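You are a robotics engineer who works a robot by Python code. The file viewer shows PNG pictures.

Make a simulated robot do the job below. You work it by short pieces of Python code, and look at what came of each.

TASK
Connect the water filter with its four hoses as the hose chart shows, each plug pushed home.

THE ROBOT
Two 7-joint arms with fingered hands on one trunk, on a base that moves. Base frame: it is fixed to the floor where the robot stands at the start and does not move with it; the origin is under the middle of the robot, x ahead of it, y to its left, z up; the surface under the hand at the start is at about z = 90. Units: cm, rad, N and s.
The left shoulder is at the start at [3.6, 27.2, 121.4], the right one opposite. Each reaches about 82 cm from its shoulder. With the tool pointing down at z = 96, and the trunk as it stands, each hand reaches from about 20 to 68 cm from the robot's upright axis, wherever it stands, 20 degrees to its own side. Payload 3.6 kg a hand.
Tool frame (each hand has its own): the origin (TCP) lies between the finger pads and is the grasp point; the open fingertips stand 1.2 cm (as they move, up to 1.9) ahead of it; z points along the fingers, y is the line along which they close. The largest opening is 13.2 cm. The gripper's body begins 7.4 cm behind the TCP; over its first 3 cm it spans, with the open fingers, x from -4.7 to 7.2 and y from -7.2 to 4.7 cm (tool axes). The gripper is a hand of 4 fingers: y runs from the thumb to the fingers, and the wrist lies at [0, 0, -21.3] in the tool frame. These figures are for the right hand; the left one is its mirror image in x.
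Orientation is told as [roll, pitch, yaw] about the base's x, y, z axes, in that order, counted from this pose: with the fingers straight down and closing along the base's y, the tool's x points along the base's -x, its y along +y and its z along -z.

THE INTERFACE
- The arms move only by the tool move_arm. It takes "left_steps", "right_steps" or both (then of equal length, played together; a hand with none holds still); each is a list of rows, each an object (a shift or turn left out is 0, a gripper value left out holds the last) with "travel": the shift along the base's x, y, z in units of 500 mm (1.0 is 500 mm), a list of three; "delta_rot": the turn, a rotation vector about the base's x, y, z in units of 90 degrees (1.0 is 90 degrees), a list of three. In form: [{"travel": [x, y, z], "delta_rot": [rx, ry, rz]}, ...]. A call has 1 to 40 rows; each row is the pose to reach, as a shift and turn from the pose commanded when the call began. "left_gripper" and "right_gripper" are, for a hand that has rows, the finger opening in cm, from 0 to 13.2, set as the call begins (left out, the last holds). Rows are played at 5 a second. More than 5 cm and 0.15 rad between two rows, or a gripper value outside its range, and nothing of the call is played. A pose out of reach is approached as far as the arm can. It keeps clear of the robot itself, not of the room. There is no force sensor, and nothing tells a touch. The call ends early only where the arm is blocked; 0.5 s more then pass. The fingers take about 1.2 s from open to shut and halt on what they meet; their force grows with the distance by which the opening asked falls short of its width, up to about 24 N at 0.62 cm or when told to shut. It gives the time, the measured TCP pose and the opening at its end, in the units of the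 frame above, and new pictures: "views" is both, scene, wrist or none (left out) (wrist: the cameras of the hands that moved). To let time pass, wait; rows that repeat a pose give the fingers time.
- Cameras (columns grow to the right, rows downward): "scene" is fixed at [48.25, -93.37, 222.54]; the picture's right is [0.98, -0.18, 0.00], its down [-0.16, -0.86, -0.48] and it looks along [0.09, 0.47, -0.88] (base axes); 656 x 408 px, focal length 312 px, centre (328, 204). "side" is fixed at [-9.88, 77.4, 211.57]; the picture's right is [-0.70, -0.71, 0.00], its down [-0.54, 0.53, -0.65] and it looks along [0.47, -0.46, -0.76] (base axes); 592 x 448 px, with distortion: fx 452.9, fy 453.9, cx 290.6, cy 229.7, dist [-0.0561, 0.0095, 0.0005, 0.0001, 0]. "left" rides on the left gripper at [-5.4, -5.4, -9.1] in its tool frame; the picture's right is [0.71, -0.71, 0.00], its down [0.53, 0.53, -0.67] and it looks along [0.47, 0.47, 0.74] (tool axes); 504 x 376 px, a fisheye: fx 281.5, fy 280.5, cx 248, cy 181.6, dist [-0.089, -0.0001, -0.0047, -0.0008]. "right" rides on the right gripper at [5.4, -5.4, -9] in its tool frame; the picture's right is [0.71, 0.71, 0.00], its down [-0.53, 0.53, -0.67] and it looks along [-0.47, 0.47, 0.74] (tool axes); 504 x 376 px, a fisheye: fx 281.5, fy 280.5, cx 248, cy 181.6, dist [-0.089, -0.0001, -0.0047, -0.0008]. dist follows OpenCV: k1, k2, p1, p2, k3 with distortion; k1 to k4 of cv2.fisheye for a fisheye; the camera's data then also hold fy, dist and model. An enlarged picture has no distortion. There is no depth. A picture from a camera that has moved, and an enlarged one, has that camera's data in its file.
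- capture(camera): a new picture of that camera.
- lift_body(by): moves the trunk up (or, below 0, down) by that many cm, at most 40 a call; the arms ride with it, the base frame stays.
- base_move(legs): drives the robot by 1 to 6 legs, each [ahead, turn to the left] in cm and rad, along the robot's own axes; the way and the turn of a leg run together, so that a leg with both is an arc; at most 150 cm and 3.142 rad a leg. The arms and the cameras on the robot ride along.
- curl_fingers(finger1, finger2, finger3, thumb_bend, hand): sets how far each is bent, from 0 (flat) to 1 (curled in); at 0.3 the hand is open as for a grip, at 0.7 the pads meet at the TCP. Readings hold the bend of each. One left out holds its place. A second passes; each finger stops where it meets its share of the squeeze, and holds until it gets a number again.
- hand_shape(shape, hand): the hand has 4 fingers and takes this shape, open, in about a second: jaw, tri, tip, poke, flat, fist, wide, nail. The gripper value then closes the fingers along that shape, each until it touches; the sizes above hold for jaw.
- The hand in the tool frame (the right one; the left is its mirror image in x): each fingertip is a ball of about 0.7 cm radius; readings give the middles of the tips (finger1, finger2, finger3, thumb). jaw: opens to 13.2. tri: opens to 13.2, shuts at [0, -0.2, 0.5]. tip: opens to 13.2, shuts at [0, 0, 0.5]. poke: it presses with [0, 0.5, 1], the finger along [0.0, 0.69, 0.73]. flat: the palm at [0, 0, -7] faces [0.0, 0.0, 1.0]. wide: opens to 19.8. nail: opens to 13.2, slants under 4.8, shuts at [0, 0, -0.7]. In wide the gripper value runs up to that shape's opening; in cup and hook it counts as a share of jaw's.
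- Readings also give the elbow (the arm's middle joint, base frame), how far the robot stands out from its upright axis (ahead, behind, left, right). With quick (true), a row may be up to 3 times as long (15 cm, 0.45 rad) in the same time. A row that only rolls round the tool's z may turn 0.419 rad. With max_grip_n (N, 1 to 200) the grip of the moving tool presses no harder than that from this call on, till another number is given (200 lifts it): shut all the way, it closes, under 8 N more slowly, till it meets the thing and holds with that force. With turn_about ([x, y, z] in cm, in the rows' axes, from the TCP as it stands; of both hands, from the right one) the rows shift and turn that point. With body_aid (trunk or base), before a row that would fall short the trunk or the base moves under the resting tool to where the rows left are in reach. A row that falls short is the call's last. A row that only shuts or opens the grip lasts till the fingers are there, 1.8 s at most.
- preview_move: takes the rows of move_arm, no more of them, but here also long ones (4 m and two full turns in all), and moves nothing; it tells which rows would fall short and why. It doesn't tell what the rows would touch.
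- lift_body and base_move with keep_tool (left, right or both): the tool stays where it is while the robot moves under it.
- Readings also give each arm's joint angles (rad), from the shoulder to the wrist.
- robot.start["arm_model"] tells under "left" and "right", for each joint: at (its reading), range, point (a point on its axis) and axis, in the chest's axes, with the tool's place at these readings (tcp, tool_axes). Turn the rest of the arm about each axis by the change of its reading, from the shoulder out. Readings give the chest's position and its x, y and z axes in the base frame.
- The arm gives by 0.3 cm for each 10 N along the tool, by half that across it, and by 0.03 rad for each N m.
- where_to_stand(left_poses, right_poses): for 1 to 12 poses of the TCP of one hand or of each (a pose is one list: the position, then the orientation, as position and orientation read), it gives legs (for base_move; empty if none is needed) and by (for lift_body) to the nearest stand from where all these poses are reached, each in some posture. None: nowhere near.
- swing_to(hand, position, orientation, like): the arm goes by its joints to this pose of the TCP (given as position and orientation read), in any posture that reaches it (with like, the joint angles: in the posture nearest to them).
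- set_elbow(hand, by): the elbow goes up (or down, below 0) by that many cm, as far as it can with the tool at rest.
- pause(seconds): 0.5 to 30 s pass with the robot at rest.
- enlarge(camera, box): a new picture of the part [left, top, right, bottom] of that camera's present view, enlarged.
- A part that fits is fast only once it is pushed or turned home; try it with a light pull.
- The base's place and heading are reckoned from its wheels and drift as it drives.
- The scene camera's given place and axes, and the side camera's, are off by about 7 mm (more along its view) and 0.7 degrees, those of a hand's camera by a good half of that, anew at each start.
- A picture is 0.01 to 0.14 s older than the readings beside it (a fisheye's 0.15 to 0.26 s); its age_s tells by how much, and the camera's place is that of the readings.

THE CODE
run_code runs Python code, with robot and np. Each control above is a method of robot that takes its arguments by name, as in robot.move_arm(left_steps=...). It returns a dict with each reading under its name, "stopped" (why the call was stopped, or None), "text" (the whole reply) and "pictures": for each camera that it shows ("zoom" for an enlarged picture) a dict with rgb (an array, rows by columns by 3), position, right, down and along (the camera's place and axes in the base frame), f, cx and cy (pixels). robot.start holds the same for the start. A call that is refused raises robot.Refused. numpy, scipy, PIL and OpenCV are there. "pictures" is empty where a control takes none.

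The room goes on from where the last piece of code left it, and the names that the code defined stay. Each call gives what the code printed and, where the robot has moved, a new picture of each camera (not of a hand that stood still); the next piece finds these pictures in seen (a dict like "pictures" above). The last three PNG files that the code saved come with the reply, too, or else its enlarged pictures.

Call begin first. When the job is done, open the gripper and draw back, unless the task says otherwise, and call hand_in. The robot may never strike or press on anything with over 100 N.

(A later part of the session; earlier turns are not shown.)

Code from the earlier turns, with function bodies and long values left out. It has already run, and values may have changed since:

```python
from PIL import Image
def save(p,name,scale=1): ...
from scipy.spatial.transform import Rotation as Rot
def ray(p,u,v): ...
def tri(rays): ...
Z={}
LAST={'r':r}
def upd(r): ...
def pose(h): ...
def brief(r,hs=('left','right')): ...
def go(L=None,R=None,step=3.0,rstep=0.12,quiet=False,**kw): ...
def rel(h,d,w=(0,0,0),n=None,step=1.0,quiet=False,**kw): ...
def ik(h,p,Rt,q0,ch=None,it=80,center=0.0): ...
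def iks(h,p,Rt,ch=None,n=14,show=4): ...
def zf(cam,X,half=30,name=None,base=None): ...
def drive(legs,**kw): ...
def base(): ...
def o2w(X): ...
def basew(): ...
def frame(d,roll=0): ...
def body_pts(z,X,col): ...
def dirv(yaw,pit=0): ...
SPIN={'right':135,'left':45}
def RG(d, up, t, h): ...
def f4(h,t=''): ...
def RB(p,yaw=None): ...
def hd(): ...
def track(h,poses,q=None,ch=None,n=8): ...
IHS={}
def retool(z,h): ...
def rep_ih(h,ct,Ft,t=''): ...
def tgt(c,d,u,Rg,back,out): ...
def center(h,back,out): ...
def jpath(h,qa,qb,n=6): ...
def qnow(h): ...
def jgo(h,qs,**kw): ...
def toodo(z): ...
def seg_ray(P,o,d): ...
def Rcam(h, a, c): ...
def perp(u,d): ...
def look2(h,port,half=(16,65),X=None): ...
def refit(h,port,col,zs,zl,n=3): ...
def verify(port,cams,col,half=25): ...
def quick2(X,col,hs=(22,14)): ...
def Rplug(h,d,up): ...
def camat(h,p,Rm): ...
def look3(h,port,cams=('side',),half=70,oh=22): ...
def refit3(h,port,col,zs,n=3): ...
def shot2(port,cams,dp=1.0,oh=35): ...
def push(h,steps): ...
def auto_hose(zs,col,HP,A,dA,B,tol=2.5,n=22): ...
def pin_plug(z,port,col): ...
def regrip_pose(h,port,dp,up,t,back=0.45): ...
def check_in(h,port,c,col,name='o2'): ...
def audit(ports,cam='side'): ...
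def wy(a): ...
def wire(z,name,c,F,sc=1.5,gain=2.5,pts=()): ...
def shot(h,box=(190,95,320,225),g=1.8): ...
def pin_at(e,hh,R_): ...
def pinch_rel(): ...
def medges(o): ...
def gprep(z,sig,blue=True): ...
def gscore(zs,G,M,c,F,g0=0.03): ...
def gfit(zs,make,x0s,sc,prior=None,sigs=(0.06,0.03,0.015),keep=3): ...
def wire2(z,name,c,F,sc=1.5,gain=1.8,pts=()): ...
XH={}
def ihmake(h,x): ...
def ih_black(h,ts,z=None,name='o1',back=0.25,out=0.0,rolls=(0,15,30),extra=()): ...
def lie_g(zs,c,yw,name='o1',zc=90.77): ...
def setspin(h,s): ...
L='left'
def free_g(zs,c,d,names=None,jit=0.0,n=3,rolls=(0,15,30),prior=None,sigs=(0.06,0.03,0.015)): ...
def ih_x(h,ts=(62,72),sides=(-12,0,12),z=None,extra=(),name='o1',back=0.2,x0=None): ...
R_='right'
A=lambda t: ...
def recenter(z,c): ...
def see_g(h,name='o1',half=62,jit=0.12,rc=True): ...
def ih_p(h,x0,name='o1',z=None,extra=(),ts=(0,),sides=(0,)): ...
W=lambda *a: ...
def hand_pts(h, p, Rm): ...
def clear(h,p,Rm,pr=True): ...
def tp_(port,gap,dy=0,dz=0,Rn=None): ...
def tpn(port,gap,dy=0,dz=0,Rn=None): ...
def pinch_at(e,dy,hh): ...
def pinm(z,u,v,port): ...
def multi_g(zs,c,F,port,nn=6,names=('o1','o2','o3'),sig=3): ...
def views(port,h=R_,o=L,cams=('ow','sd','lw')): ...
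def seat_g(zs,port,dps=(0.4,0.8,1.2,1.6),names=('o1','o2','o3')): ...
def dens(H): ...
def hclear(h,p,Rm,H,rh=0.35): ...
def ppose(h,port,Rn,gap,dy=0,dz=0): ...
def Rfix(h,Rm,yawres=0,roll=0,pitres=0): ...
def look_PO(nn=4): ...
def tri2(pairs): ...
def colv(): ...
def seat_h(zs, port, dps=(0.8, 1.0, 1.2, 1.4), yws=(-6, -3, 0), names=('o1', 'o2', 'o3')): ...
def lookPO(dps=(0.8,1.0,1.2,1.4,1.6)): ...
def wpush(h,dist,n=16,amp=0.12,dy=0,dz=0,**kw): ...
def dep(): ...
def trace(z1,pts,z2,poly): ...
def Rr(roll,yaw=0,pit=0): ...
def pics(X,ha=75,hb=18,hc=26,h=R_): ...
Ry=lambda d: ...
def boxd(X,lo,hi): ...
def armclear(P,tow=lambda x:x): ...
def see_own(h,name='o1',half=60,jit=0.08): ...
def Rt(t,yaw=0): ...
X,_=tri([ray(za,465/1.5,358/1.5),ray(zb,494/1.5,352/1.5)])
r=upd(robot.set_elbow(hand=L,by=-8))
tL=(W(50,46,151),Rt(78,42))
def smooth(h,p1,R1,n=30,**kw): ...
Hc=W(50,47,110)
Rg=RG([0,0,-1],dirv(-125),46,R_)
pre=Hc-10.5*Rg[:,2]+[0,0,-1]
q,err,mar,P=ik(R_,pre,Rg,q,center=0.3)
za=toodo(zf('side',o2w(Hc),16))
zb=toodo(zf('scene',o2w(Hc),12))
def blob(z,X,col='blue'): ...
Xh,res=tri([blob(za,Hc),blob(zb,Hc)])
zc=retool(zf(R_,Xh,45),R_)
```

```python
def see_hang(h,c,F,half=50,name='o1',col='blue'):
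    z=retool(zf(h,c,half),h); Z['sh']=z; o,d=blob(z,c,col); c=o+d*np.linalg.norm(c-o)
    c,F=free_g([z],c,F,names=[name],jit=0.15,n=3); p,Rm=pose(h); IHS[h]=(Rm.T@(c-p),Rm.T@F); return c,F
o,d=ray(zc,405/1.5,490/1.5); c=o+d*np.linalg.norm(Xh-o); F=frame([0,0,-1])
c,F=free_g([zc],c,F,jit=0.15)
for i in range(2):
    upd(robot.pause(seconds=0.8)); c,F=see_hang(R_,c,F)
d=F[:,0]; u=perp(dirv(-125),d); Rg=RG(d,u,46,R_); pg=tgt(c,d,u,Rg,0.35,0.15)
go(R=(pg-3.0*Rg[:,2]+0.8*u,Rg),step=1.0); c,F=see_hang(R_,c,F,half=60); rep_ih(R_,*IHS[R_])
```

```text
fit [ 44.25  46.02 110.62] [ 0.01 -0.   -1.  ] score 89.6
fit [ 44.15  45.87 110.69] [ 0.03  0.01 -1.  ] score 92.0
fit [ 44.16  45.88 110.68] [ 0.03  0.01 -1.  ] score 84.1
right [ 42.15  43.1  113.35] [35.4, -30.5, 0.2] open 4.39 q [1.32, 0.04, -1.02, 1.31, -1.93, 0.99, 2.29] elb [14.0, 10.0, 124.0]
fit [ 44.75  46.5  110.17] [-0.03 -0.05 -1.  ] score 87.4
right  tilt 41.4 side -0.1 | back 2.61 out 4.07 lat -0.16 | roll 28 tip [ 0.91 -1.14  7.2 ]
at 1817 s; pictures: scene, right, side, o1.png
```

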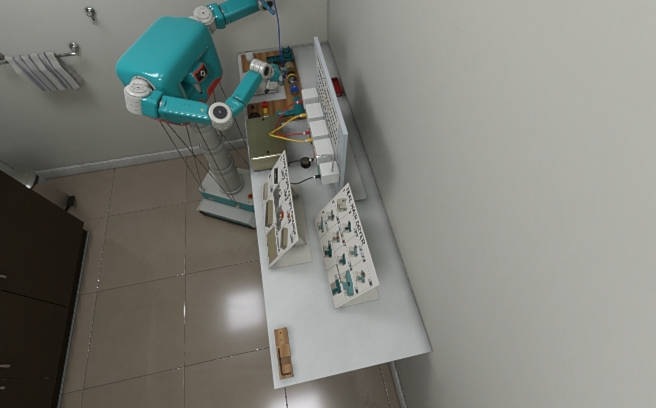

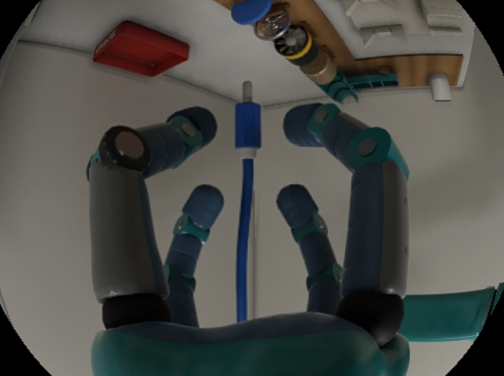

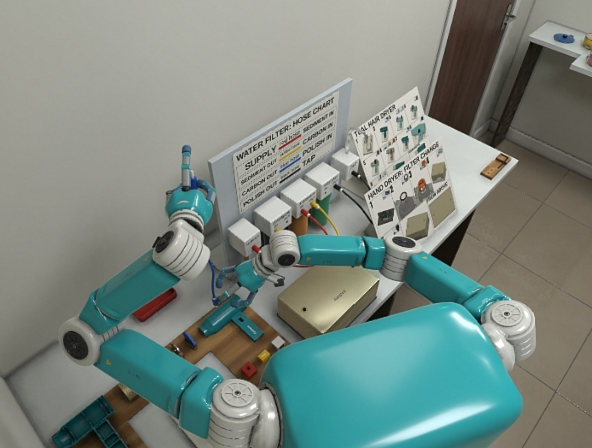

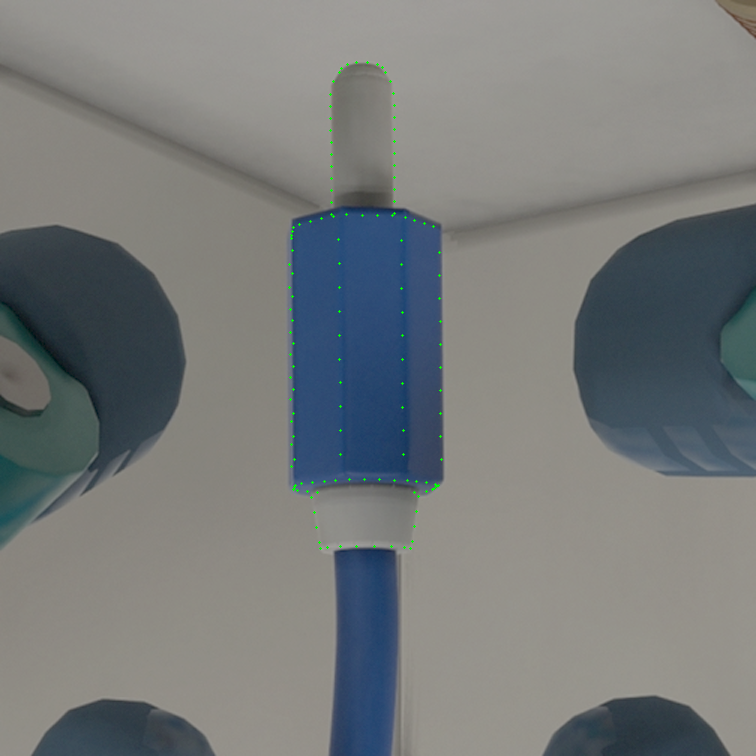

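```python
c,F=see_hang(R_,c-0.4*u*-1,F,half=60); rep_ih(R_,*IHS[R_])
d=np.array([0,0,-1.]); u=perp(dirv(-125),d); Rg=RG(d,u,46,R_); pg=tgt(c,d,u,Rg,0.35,0.15)
go(R=(pg+1.0*u,Rg),step=0.6); c,F=see_hang(R_,c,F,half=62); rep_ih(R_,*IHS[R_])
e=center(R_,0.35,0.15); print(e); p,Rm=pose(R_); c=p+Rm@IHS[R_][0]; c,F=see_hang(R_,c,F,half=62); rep_ih(R_,*IHS[R_])
za=toodo(zf('side',o2w(c),14)); zb=toodo(zf('scene',o2w(c),10)); p,Rm=pose(R_); T=[p+Rm@np.array(t) for t in LAST['r']['right_fingertips']]
wire2(za,'o2',c,F,pts=T); wire2(zb,'o3',c,F,pts=T)
```

```text
fit [ 44.55  46.23 110.22] [ 0.02  0.02 -1.  ] score 87.3
right  tilt 46.2 side -0.2 | back 2.88 out 3.50 lat -0.15 | roll 29 tip [ 0.93 -1.15  7.1 ]
right [ 43.68  44.91 110.87] [34.5, -29.8, 0.7] open 4.39 q [1.33, -0.06, -1.03, 1.15, -1.92, 0.95, 2.22] elb [14.0, 13.0, 123.0]
fit [ 44.45  46.13 110.43] [-0.01 -0.03 -1.  ] score 84.9
right  tilt 44.0 side -0.5 | back 0.05 out 1.10 lat 0.07 | roll 29 tip [ 1.   -0.94  3.35]
[0.49 0.83 0.27]
fit [ 44.37  46.02 110.69] [ 0.02  0.02 -1.  ] score 90.8
right  tilt 47.5 side -0.2 | back 0.26 out 0.06 lat 0.01 | roll 29 tip [ 1.48 -1.48  2.88]
at 1819 s; pictures: scene, right, side, o1.png, o2.png, o3.png
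```

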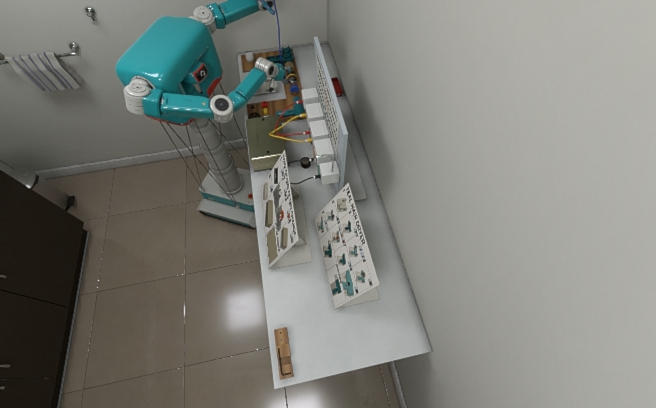

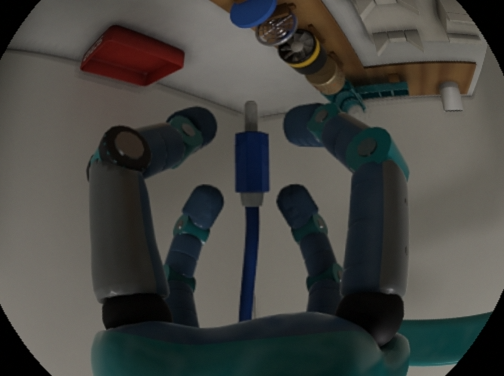

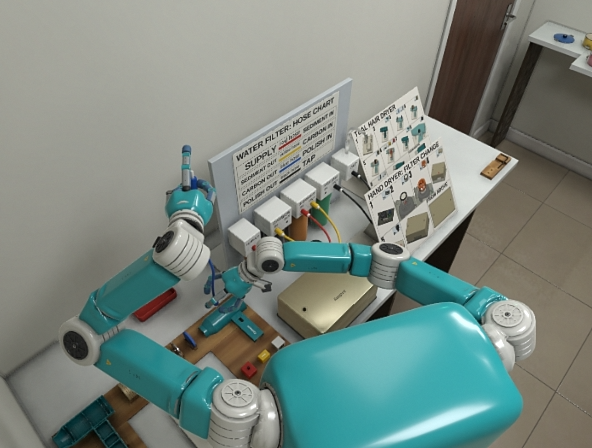

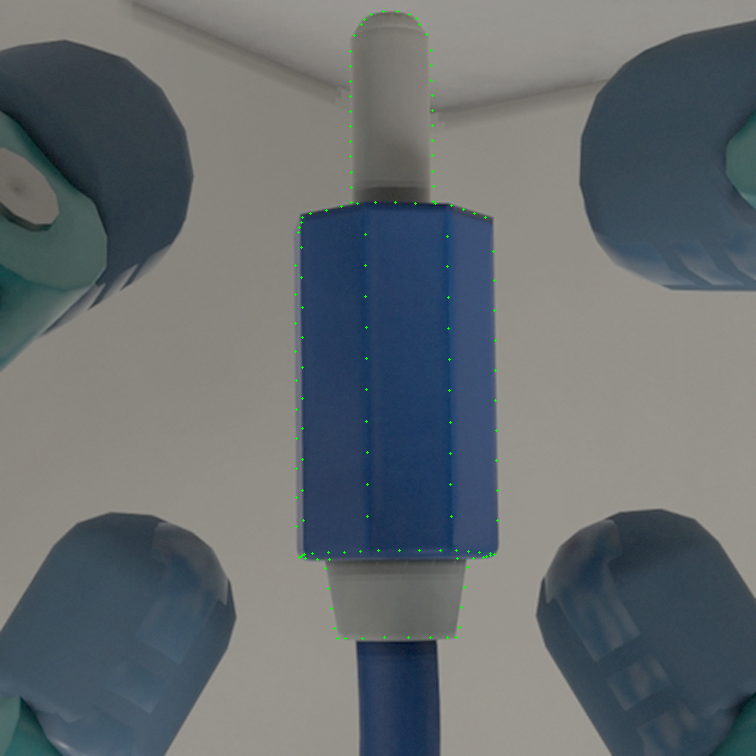

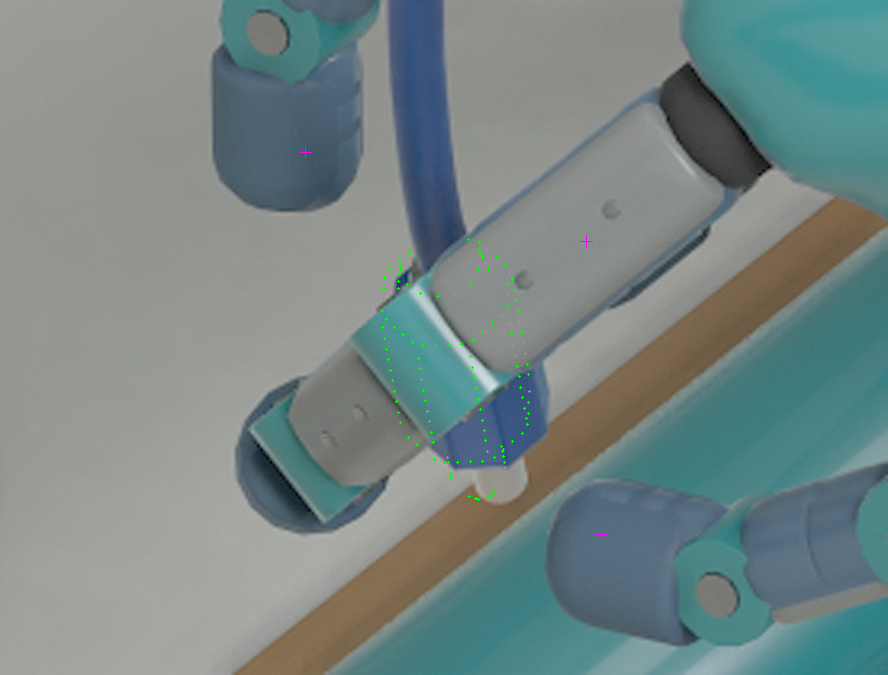

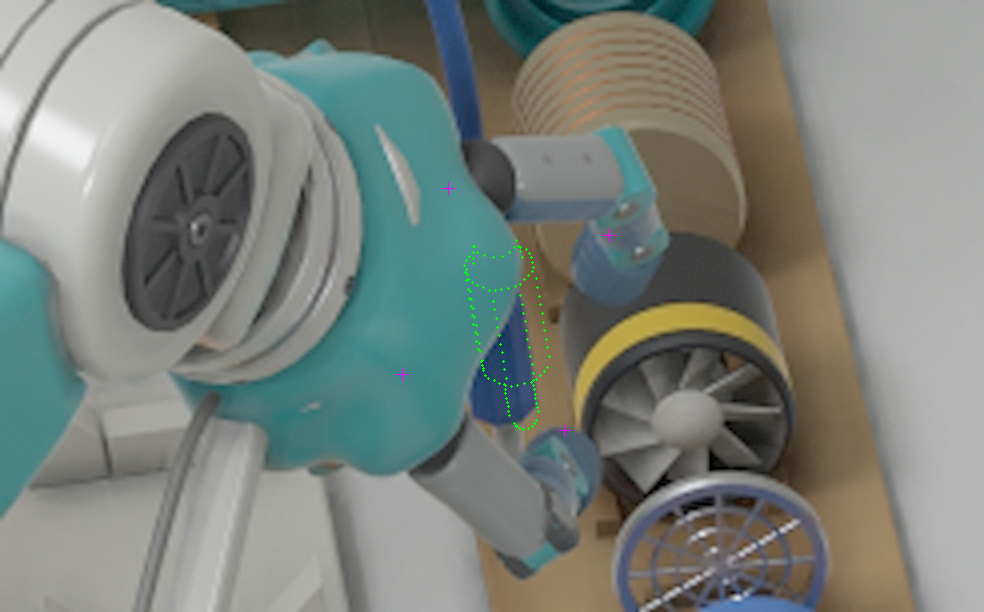

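```python
center(R_,0.35,0.25)
rel(R_,(0,0,0),n=6,right_gripper=0.7,max_grip_n=24); f4(R_)
x=ih_x(R_,ts=(55,65,75),name='o1')
upd(robot.pause(seconds=2)); f4(R_); x=ih_x(R_,x0=x,name='o2')
```

```text
right [ 44.04  45.54 111.38] [34.4, -29.7, 0.8] open 1.9 q [1.35, -0.08, -1.03, 1.11, -1.9, 0.95, 2.2] elb [14.0, 14.0, 124.0]
 open 1.9 [0.68, 0.69, 0.68, 0.64] [[1.21, -0.03, 0.35], [-0.02, 1.14, 0.29], [-1.24, 0.07, 0.28], [-0.03, -1.25, 0.28]]
right ih tilt 68.7 back 0.17 out -0.13 lat -0.10 side -1.1 roll 9 score 71.7 (lat0 -0.05 out0 -0.03)
 open 1.9 [0.68, 0.69, 0.68, 0.64] [[1.21, -0.03, 0.35], [-0.02, 1.14, 0.29], [-1.24, 0.07, 0.28], [-0.03, -1.25, 0.28]]
right ih tilt 67.7 back 0.21 out -0.05 lat -0.10 side -1.0 roll 10 score 68.2 (lat0 -0.05 out0 -0.03)
at 1824 s; pictures: scene, right, side, o1.png, o2.png
```

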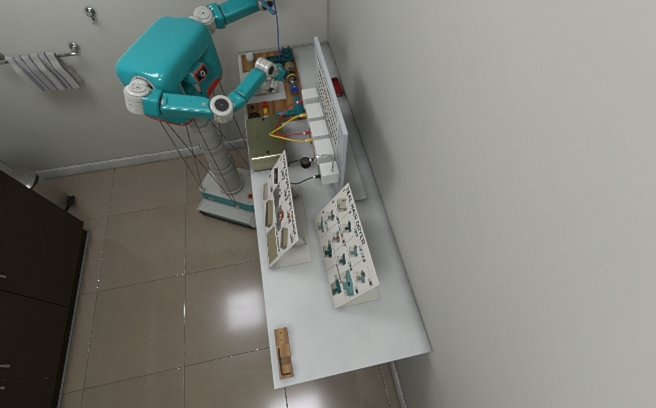

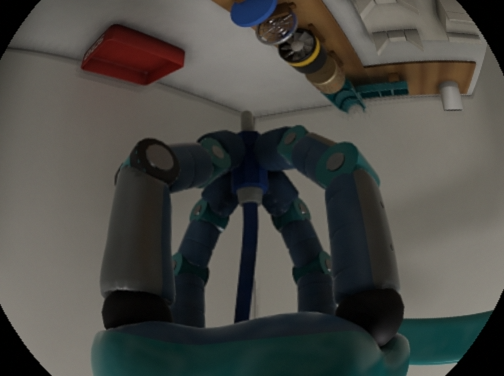

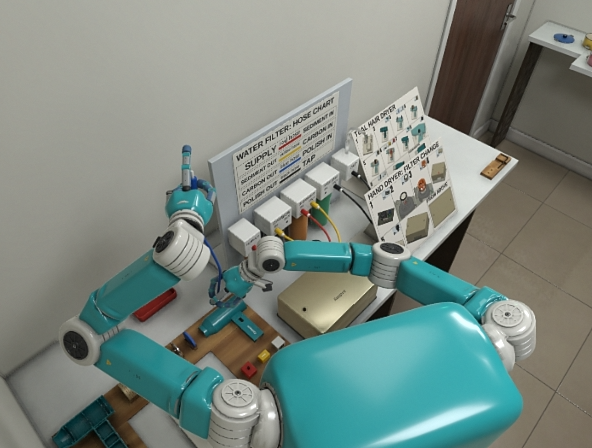

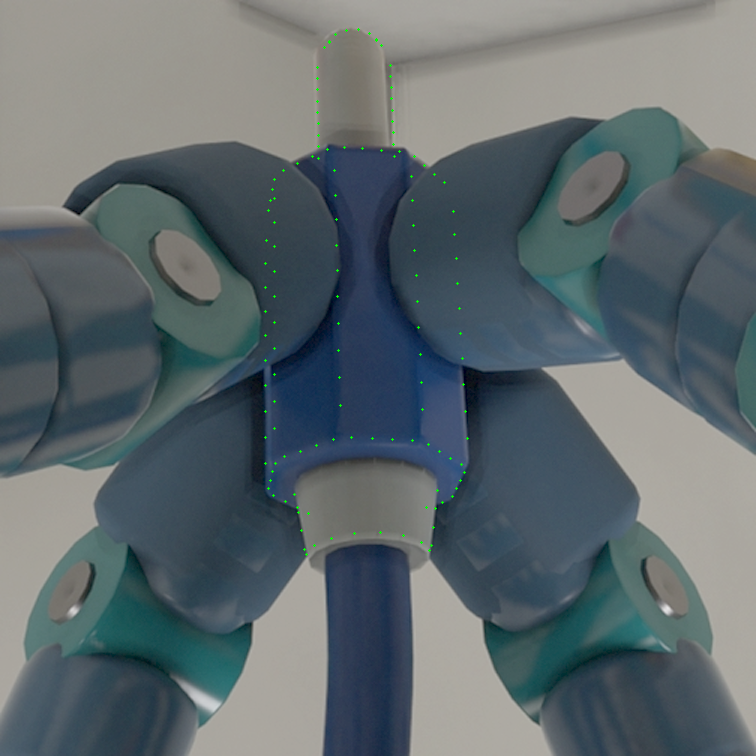

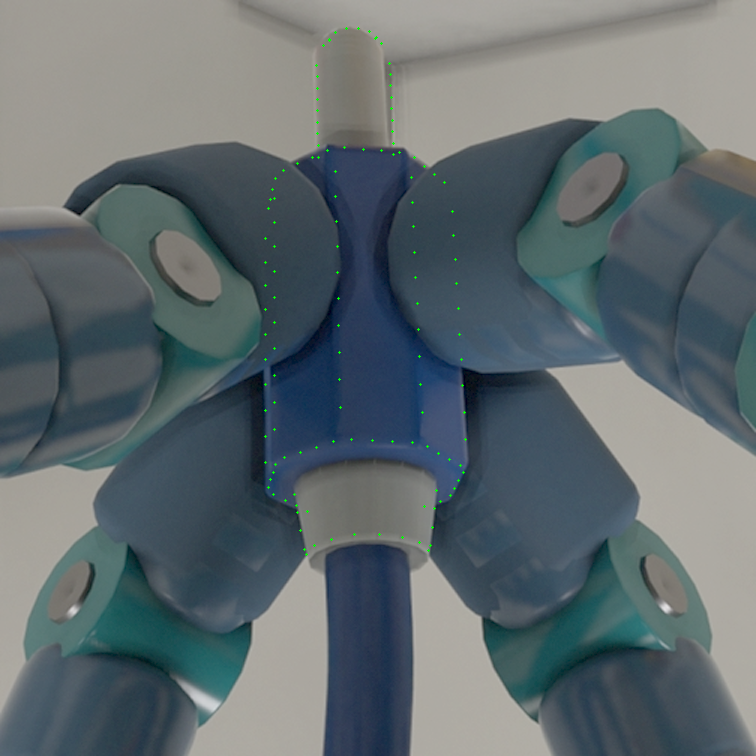

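```python
def Rb(v): return Rot.from_euler('z',hd(),degrees=True).apply(v)
t1=(RB([45,12,124]),Rcam(R_,Rb([0.5,0.7,-0.5]),Rb([0.7,-0.7,-0.1])))
t2=(RB([48,-6,134]),Rcam(R_,Rb([0.82,0.45,-0.35]),Rb([0.2,-0.5,0.85])))
tl=(RB([49,17,143]),Rcam(L,Rb([0.92,-0.3,-0.2]),pose(L)[1]@np.array([-.707,-.707,0])))
track(R_,[t1,t2]); track(L,[tl]); print((tl[1]@IHS[L][1][:,0]).round(2))
go(R=t1,step=1.5,rstep=0.08); f4(R_)
```

```text
right [ 39.2  31.9 124. ] [ 1.54  0.53 -1.24  1.93 -2.38  0.9   2.02] err 0.0 margin 0.39 elbow [ 10.  -2. 134.] wrist [ 23.  24. 135.]
right [ 33.3  14.7 134. ] [ 1.79  1.06 -1.37  2.29 -2.46  1.06  1.36] err 0.0 margin 0.20 elbow [ -3.  -9. 145.] wrist [ 13.  15. 141.]
left [ 45.1  34.4 143. ] [ 1.28  1.09 -0.56  2.32  0.76 -1.39 -0.45] err 0.0 margin 0.16 elbow [ 41.  73. 135.] wrist [ 31.  50. 147.]
[ 0.1  -0.16  0.98]
right [ 39.14  32.04 123.9 ] [-44.6, -45.0, 80.6] open 1.89 q [1.46, 0.5, -1.15, 1.93, -2.38, 0.96, 1.93] elb [10.0, -2.0, 132.0]
 open 1.89 [0.68, 0.69, 0.68, 0.64] [[1.21, -0.03, 0.35], [-0.02, 1.14, 0.29], [-1.24, 0.07, 0.28], [-0.03, -1.25, 0.28]]
at 1828 s; pictures: scene, right, side
```

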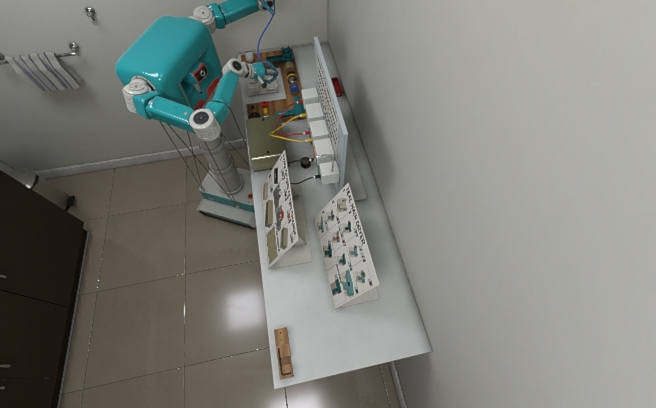

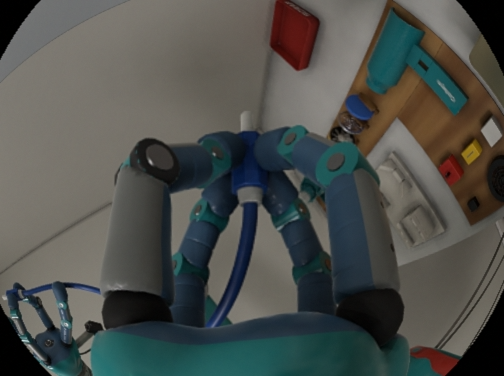

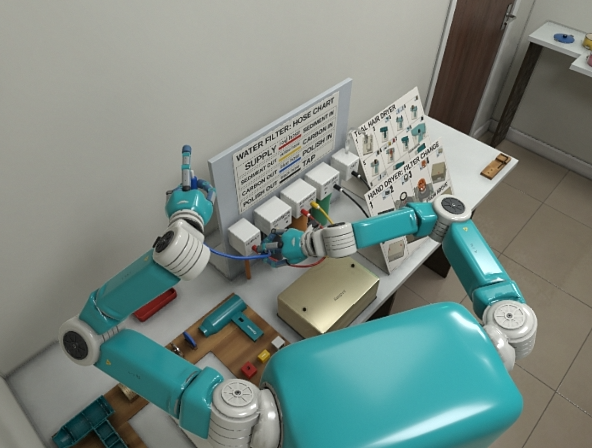

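```python
t2=(RB([53,-4,135]),t2[1]); tl=(RB([53,17,144]),tl[1])
go(R=t2,L=tl,step=1.2,rstep=0.06); f4(R_); f4(L); see_own(L,'o1'); print(LAST['r']['stands out'])
z=zf('side',o2w(RB([50,6,132])),90); save(z,'o2.png',1.5)
```

```text
left [ 48.67  32.38 144.01] [8.3, 78.3, 141.9] open 1.4 q [1.2, 0.86, -0.38, 2.15, 0.68, -1.46, -0.71] elb [42.0, 68.0, 130.0]
right [ 38.63  13.88 134.85] [-69.3, 9.5, 93.9] open 1.94 q [1.76, 0.96, -1.33, 2.08, -2.41, 0.98, 1.23] elb [-0.0, -8.0, 143.0]
 open 1.94 [0.69, 0.69, 0.68, 0.64] [[1.04, -0.03, 0.37], [-0.02, 1.14, 0.29], [-1.23, 0.0, 0.47], [-0.03, -1.25, 0.28]]
 open 1.4 [0.28, 0.67, 0.27, 0.66] [[-7.5, -0.06, 0.39], [-0.02, 1.26, 0.36], [7.64, -0.02, 0.41], [0.08, -0.99, 0.35]]
fit [ 48.85  32.   144.19] [ 0.13 -0.17  0.98] score 89.8
   in tool [0.26 0.14 0.36] [1.   0.05 0.01]
[55.7, 25.2, 52.5, 48.4]
at 1833 s; pictures: scene, right, left, side, o1.png, o2.png
```

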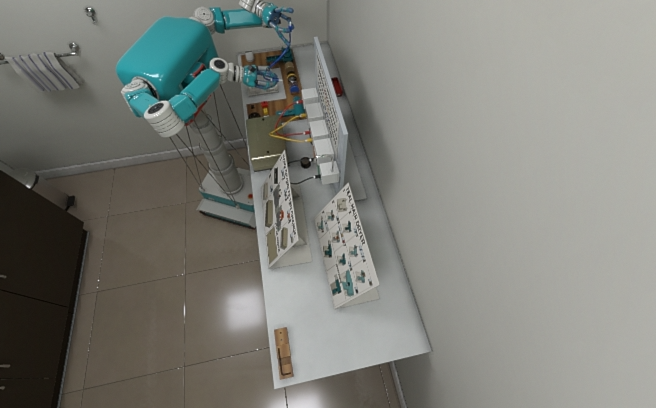

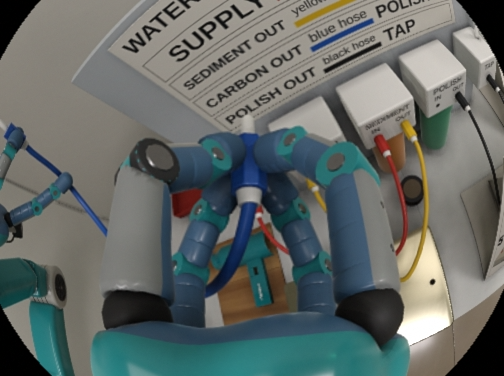

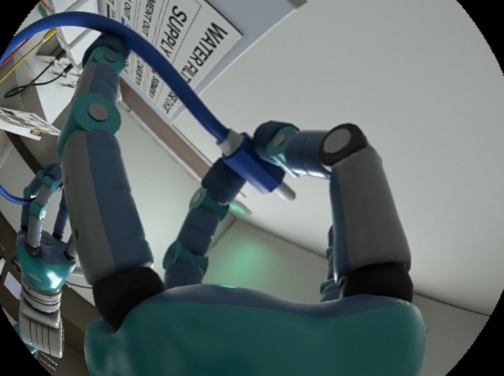

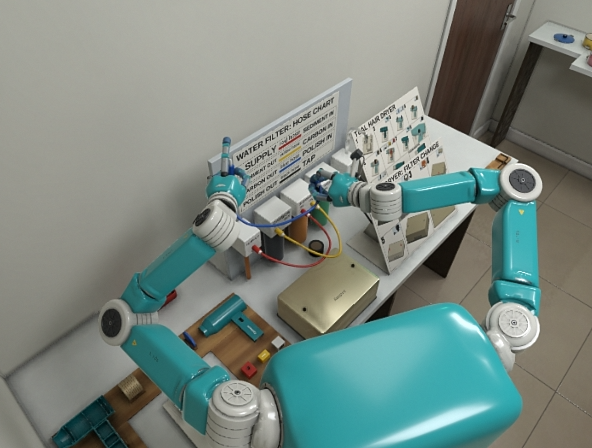

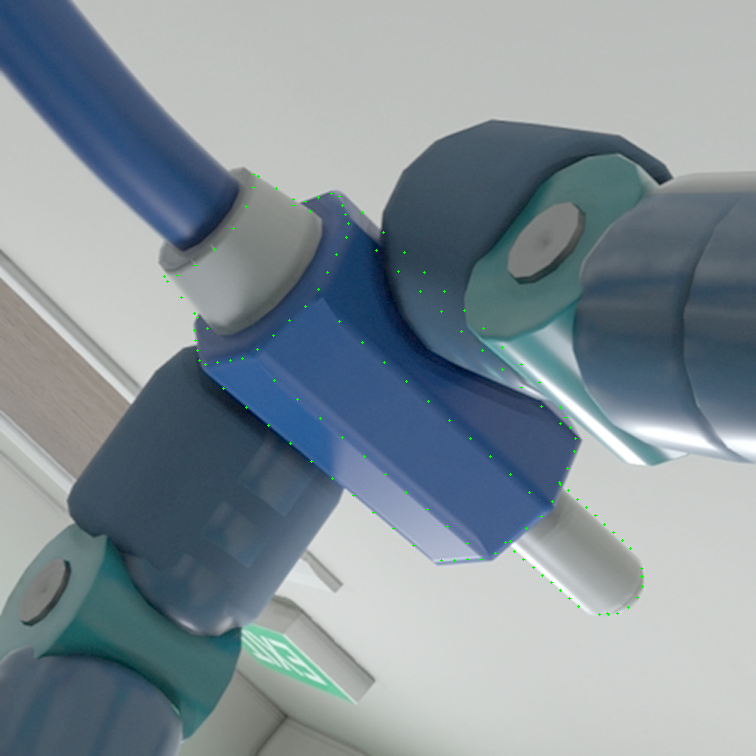

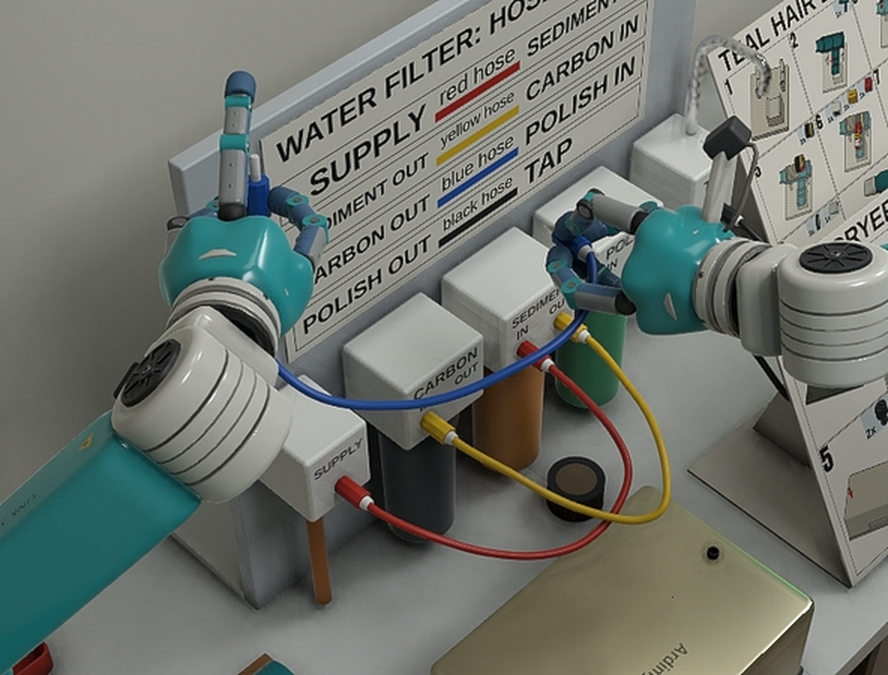

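```python
drive([[-8,0],[0,np.radians(-88)]]); print(basew())
b=basew(); tgt_=np.array([-27,5.5]); d_=tgt_-b[:2]; a_=np.degrees(np.arctan2(d_[1],d_[0])); print(a_,np.linalg.norm(d_))
drive([[0,np.radians(a_-b[2])],[np.linalg.norm(d_)-1,0]]); b=basew(); print(b)
drive([[0,np.radians(-b[2]-2)]]); print(basew()); f4(L); f4(R_)
```

```text
base [-6.42, 44.4, -2.057] None out [55.6, 26.1, 52.4, 48.6]
[  -0.01   44.29 -116.56]
-124.83519513288401 47.25575008587236
base [-34.74, 6.3, -2.208] None out [55.5, 26.0, 52.4, 48.6]
[ -27.46    5.56 -125.21]
base [-35.29, -2.62, -0.079] None out [55.0, 26.1, 52.3, 48.6]
[-27.8   -3.37  -3.23]
 open 1.4 [0.28, 0.68, 0.27, 0.66] [[-7.5, -0.06, 0.39], [-0.02, 1.26, 0.36], [7.64, -0.02, 0.41], [0.08, -0.99, 0.35]]
 open 1.79 [0.69, 0.69, 0.69, 0.65] [[1.04, -0.03, 0.37], [-0.02, 1.18, 0.24], [-1.07, -0.04, 0.32], [0.01, -1.09, 0.31]]
at 1852 s; pictures: scene, right, left, side
```

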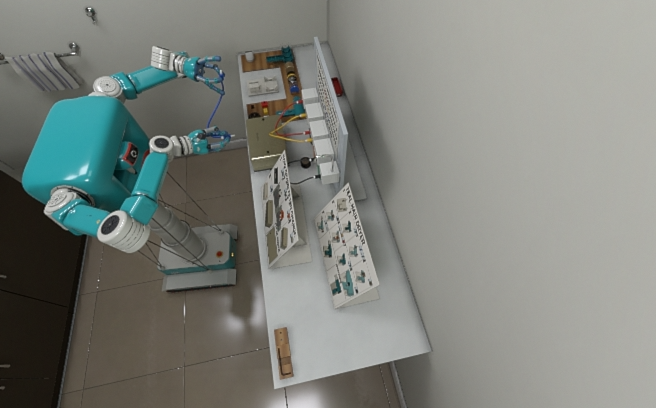

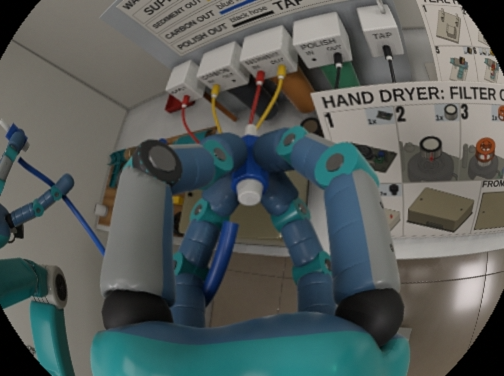

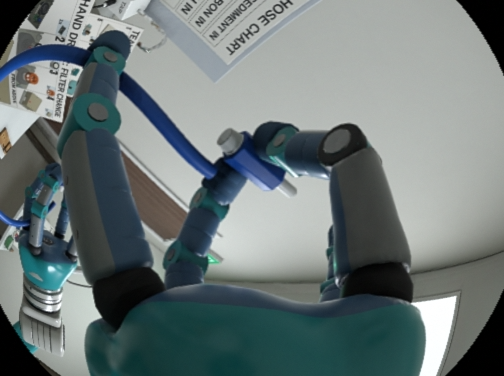

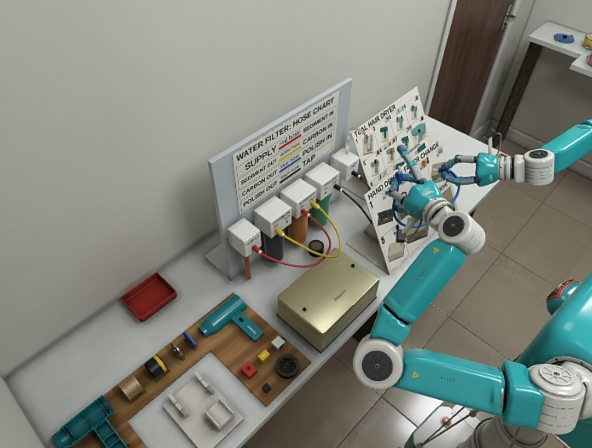

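```python
upd(robot.pause(seconds=2))
Image.fromarray(np.hstack([shot(L,(170,80,320,230),1.5),shot(R_,(175,100,325,250),1.5)])).save('o1.png'); print(basew(),base()); f4(L); f4(R_)
z=zf('scene',o2w(RB([50,6,134])),40); save(z,'o2.png',1.5)
```

```text
[-28.11  -3.2   -3.17] [-35.59  -2.44  -0.08]
 open 1.4 [0.28, 0.68, 0.27, 0.66] [[-7.5, -0.06, 0.39], [-0.02, 1.26, 0.36], [7.64, -0.02, 0.41], [0.08, -0.99, 0.35]]
 open 1.78 [0.69, 0.69, 0.68, 0.65] [[1.04, -0.03, 0.37], [-0.02, 1.18, 0.24], [-1.07, -0.04, 0.32], [0.01, -1.09, 0.31]]
at 1858 s; pictures: scene, right, left, side, o1.png, o2.png
```

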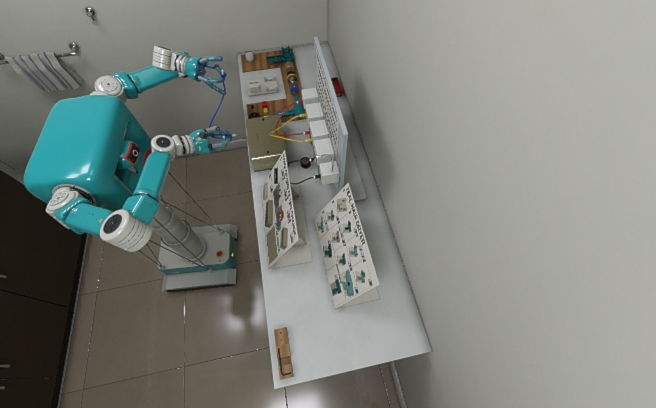

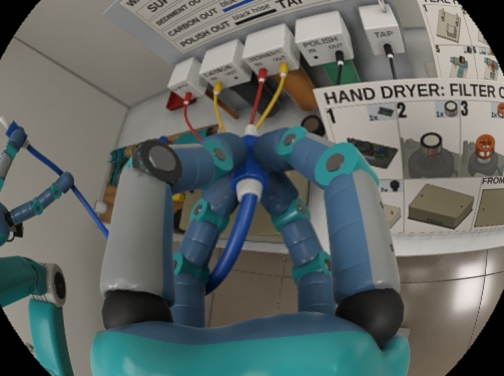

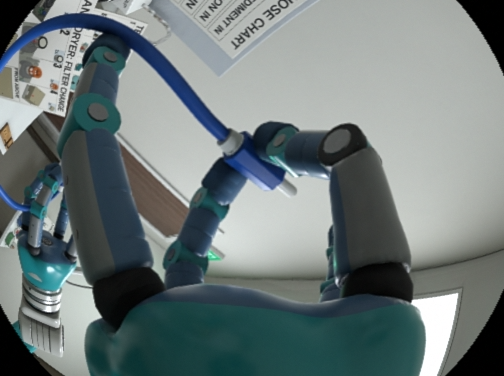

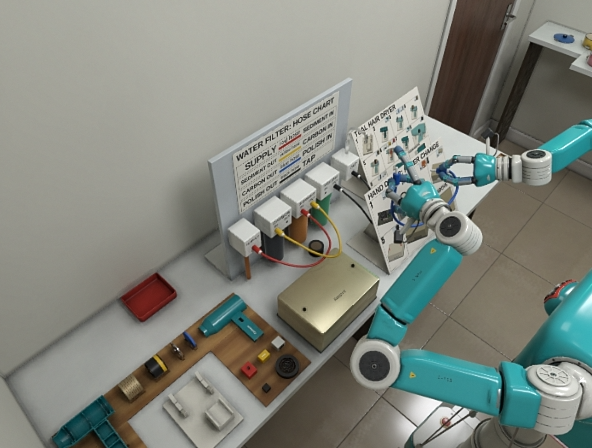

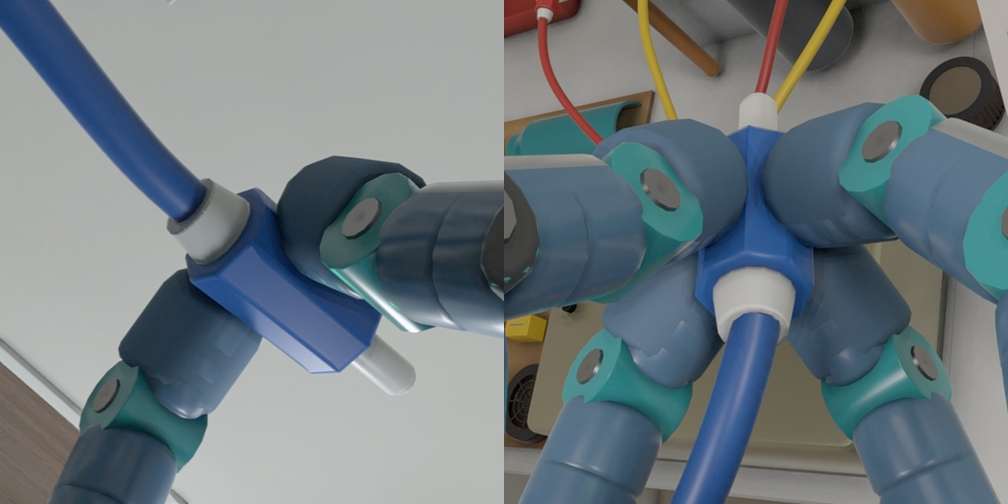

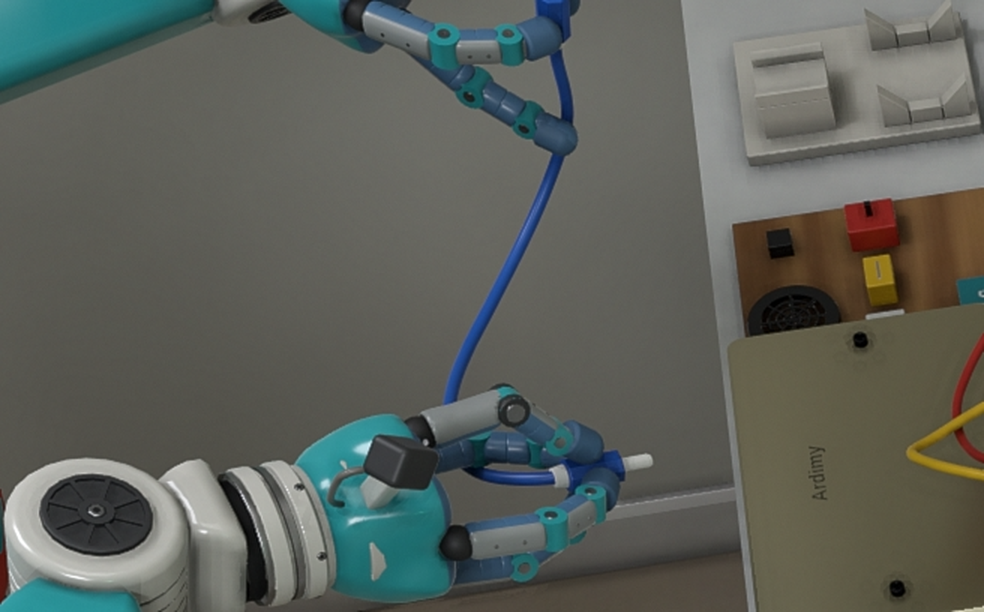

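```python
x=ih_x(R_,x0=XH[R_],name='o1')
pl,Rl=pose(L); Rx=lambda R_m,d:R_m@Rot.from_euler('z',d,degrees=True).as_matrix()
tr=(RB([56,-3,146]),Rcam(R_,Rb([0.92,0.38,-0.05]),Rb([0.05,-0.2,1])))
track(R_,[tr])
path=[]
for pos,ro in (([53,20,136],-45),([51,17,124],-95),([49,9,115],-135)):
    Rn=Rx(Rl,ro); path.append((RB(pos),Rn)); print(ro,'nose',(Rn@IHS[L][1][:,0]).round(2))
q=track(L,path)
Hc=RB([46,1,110])
for uy in (105,130):
    Rg=RG([0,0,-1],dirv(uy+hd()),46,L); print(uy); iks(L,Hc,Rg,n=10,show=3)
```

```text
right ih tilt 69.8 back 0.57 out 0.01 lat -0.06 side -2.9 roll 36 score 39.4 (lat0 0.02 out0 0.04)
right [ 20.   -9.8 146. ] [ 1.89  0.89 -1.34  1.95 -2.65  1.05  0.99] err 0.0 margin 0.19 elbow [ -9. -44. 147.] wrist [ -0. -16. 147.]
-45 nose [0.41 0.58 0.7 ]
-95 nose [ 0.38  0.92 -0.07]
-135 nose [ 0.15  0.72 -0.68]
left [ 18.8  13.4 136. ] [ 0.87  0.84 -0.29  2.27  0.57 -1.35 -0.  ] err 0.0 margin 0.22 elbow [ -6.  43. 121.] wrist [ -0.  21. 140.]
left [ 16.6  10.5 124. ] [ 0.5   0.52 -0.33  2.36  0.19 -1.26  0.68] err 0.0 margin 0.14 elbow [-12.  37. 108.] wrist [ -3.  18. 128.]
left [ 14.    2.7 115. ] [ 0.26  0.18 -0.53  2.24 -0.2  -1.07  1.25] err 0.0 margin 0.14 elbow [-20.  28. 102.] wrist [ -5.  11. 119.]
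105
   left [ 1.18  0.78 -1.17  1.86  1.39 -0.8  -0.82] margin 0.63 elbow [ -1.  37. 126.] wrist [  8.  10. 125.]
   left [ 1.97  0.68 -2.2   1.86 -2.53 -0.07 -2.66] margin 0.31 elbow [ -1.  28. 146.] wrist [  8.  10. 125.]
130
   left [ 1.75  0.75 -1.87  2.04 -2.46  0.57 -2.54] margin 0.38 elbow [  0.  32. 141.] wrist [  2.   7. 125.]
   left [ 2.3   0.33 -2.53  2.02  2.68  0.45 -0.86] margin 0.01 elbow [ -5.  16. 152.] wrist [  2.   7. 125.]
at 1862 s; pictures: o1.png
```

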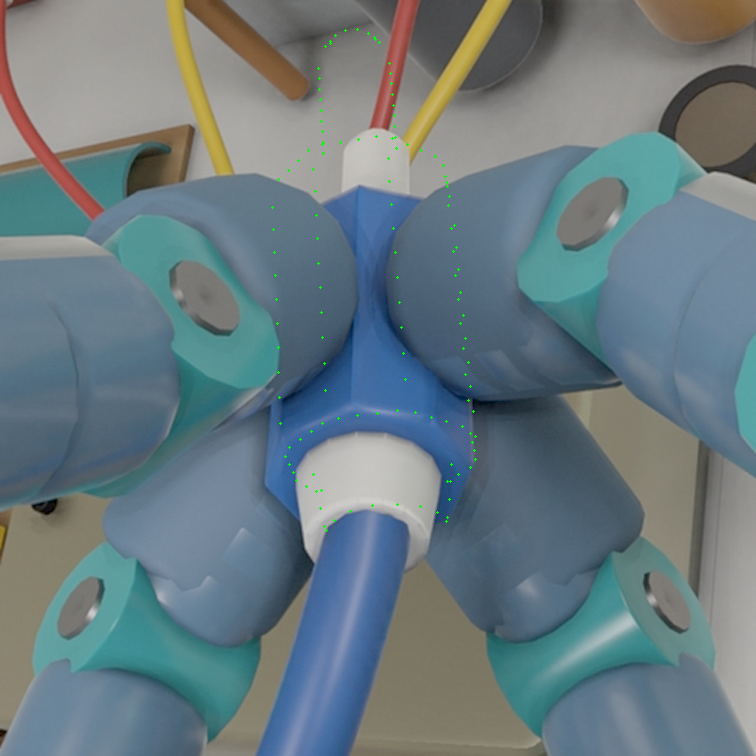

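```python
x=ih_x(R_,ts=(78,84,90),sides=(0,),name='o1')
go(R=tr,step=1.2,rstep=0.06)
for t in path: go(L=t,step=1.5,rstep=0.08)
upd(robot.pause(seconds=1)); f4(L); f4(R_)
za=zf('side',o2w(RB([49,4,128])),90); save(za,'o2.png',1.5); zb=zf('scene',o2w(RB([49,4,128])),50); save(zb,'o3.png',1.5)
```

```text
right ih tilt 84.8 back 0.27 out 0.08 lat -0.07 side 1.6 roll 15 score 56.9 (lat0 0.02 out0 0.04)
right [ 19.9  -9.7 146.1] [-86.6, 33.1, 110.1] open 1.78 q [1.92, 0.91, -1.36, 1.95, -2.64, 1.04, 1.01] elb [-9.0, -44.0, 147.0]
left [ 18.76  13.45 136.04] [74.3, 42.3, -123.0] open 1.4 q [0.83, 0.69, -0.18, 2.27, 0.52, -1.44, -0.16] elb [-5.0, 39.0, 118.0]
left [ 16.58  10.31 124.02] [78.2, -6.8, -111.1] open 1.4 q [0.44, 0.24, -0.18, 2.36, 0.18, -1.34, 0.37] elb [-14.0, 30.0, 105.0]
left [ 13.89   2.67 114.89] [73.2, -45.4, -99.8] open 1.4 q [0.11, -0.16, -0.36, 2.24, -0.15, -1.02, 0.8] elb [-26.0, 19.0, 101.0]
 open 1.4 [0.28, 0.68, 0.27, 0.66] [[-7.5, -0.06, 0.39], [-0.02, 1.26, 0.36], [7.64, -0.02, 0.41], [0.08, -0.99, 0.35]]
 open 1.78 [0.69, 0.69, 0.68, 0.65] [[1.04, -0.03, 0.37], [-0.02, 1.18, 0.24], [-1.07, -0.04, 0.32], [0.01, -1.09, 0.31]]
at 1879 s; pictures: scene, right, left, side, o1.png, o2.png, o3.png
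```

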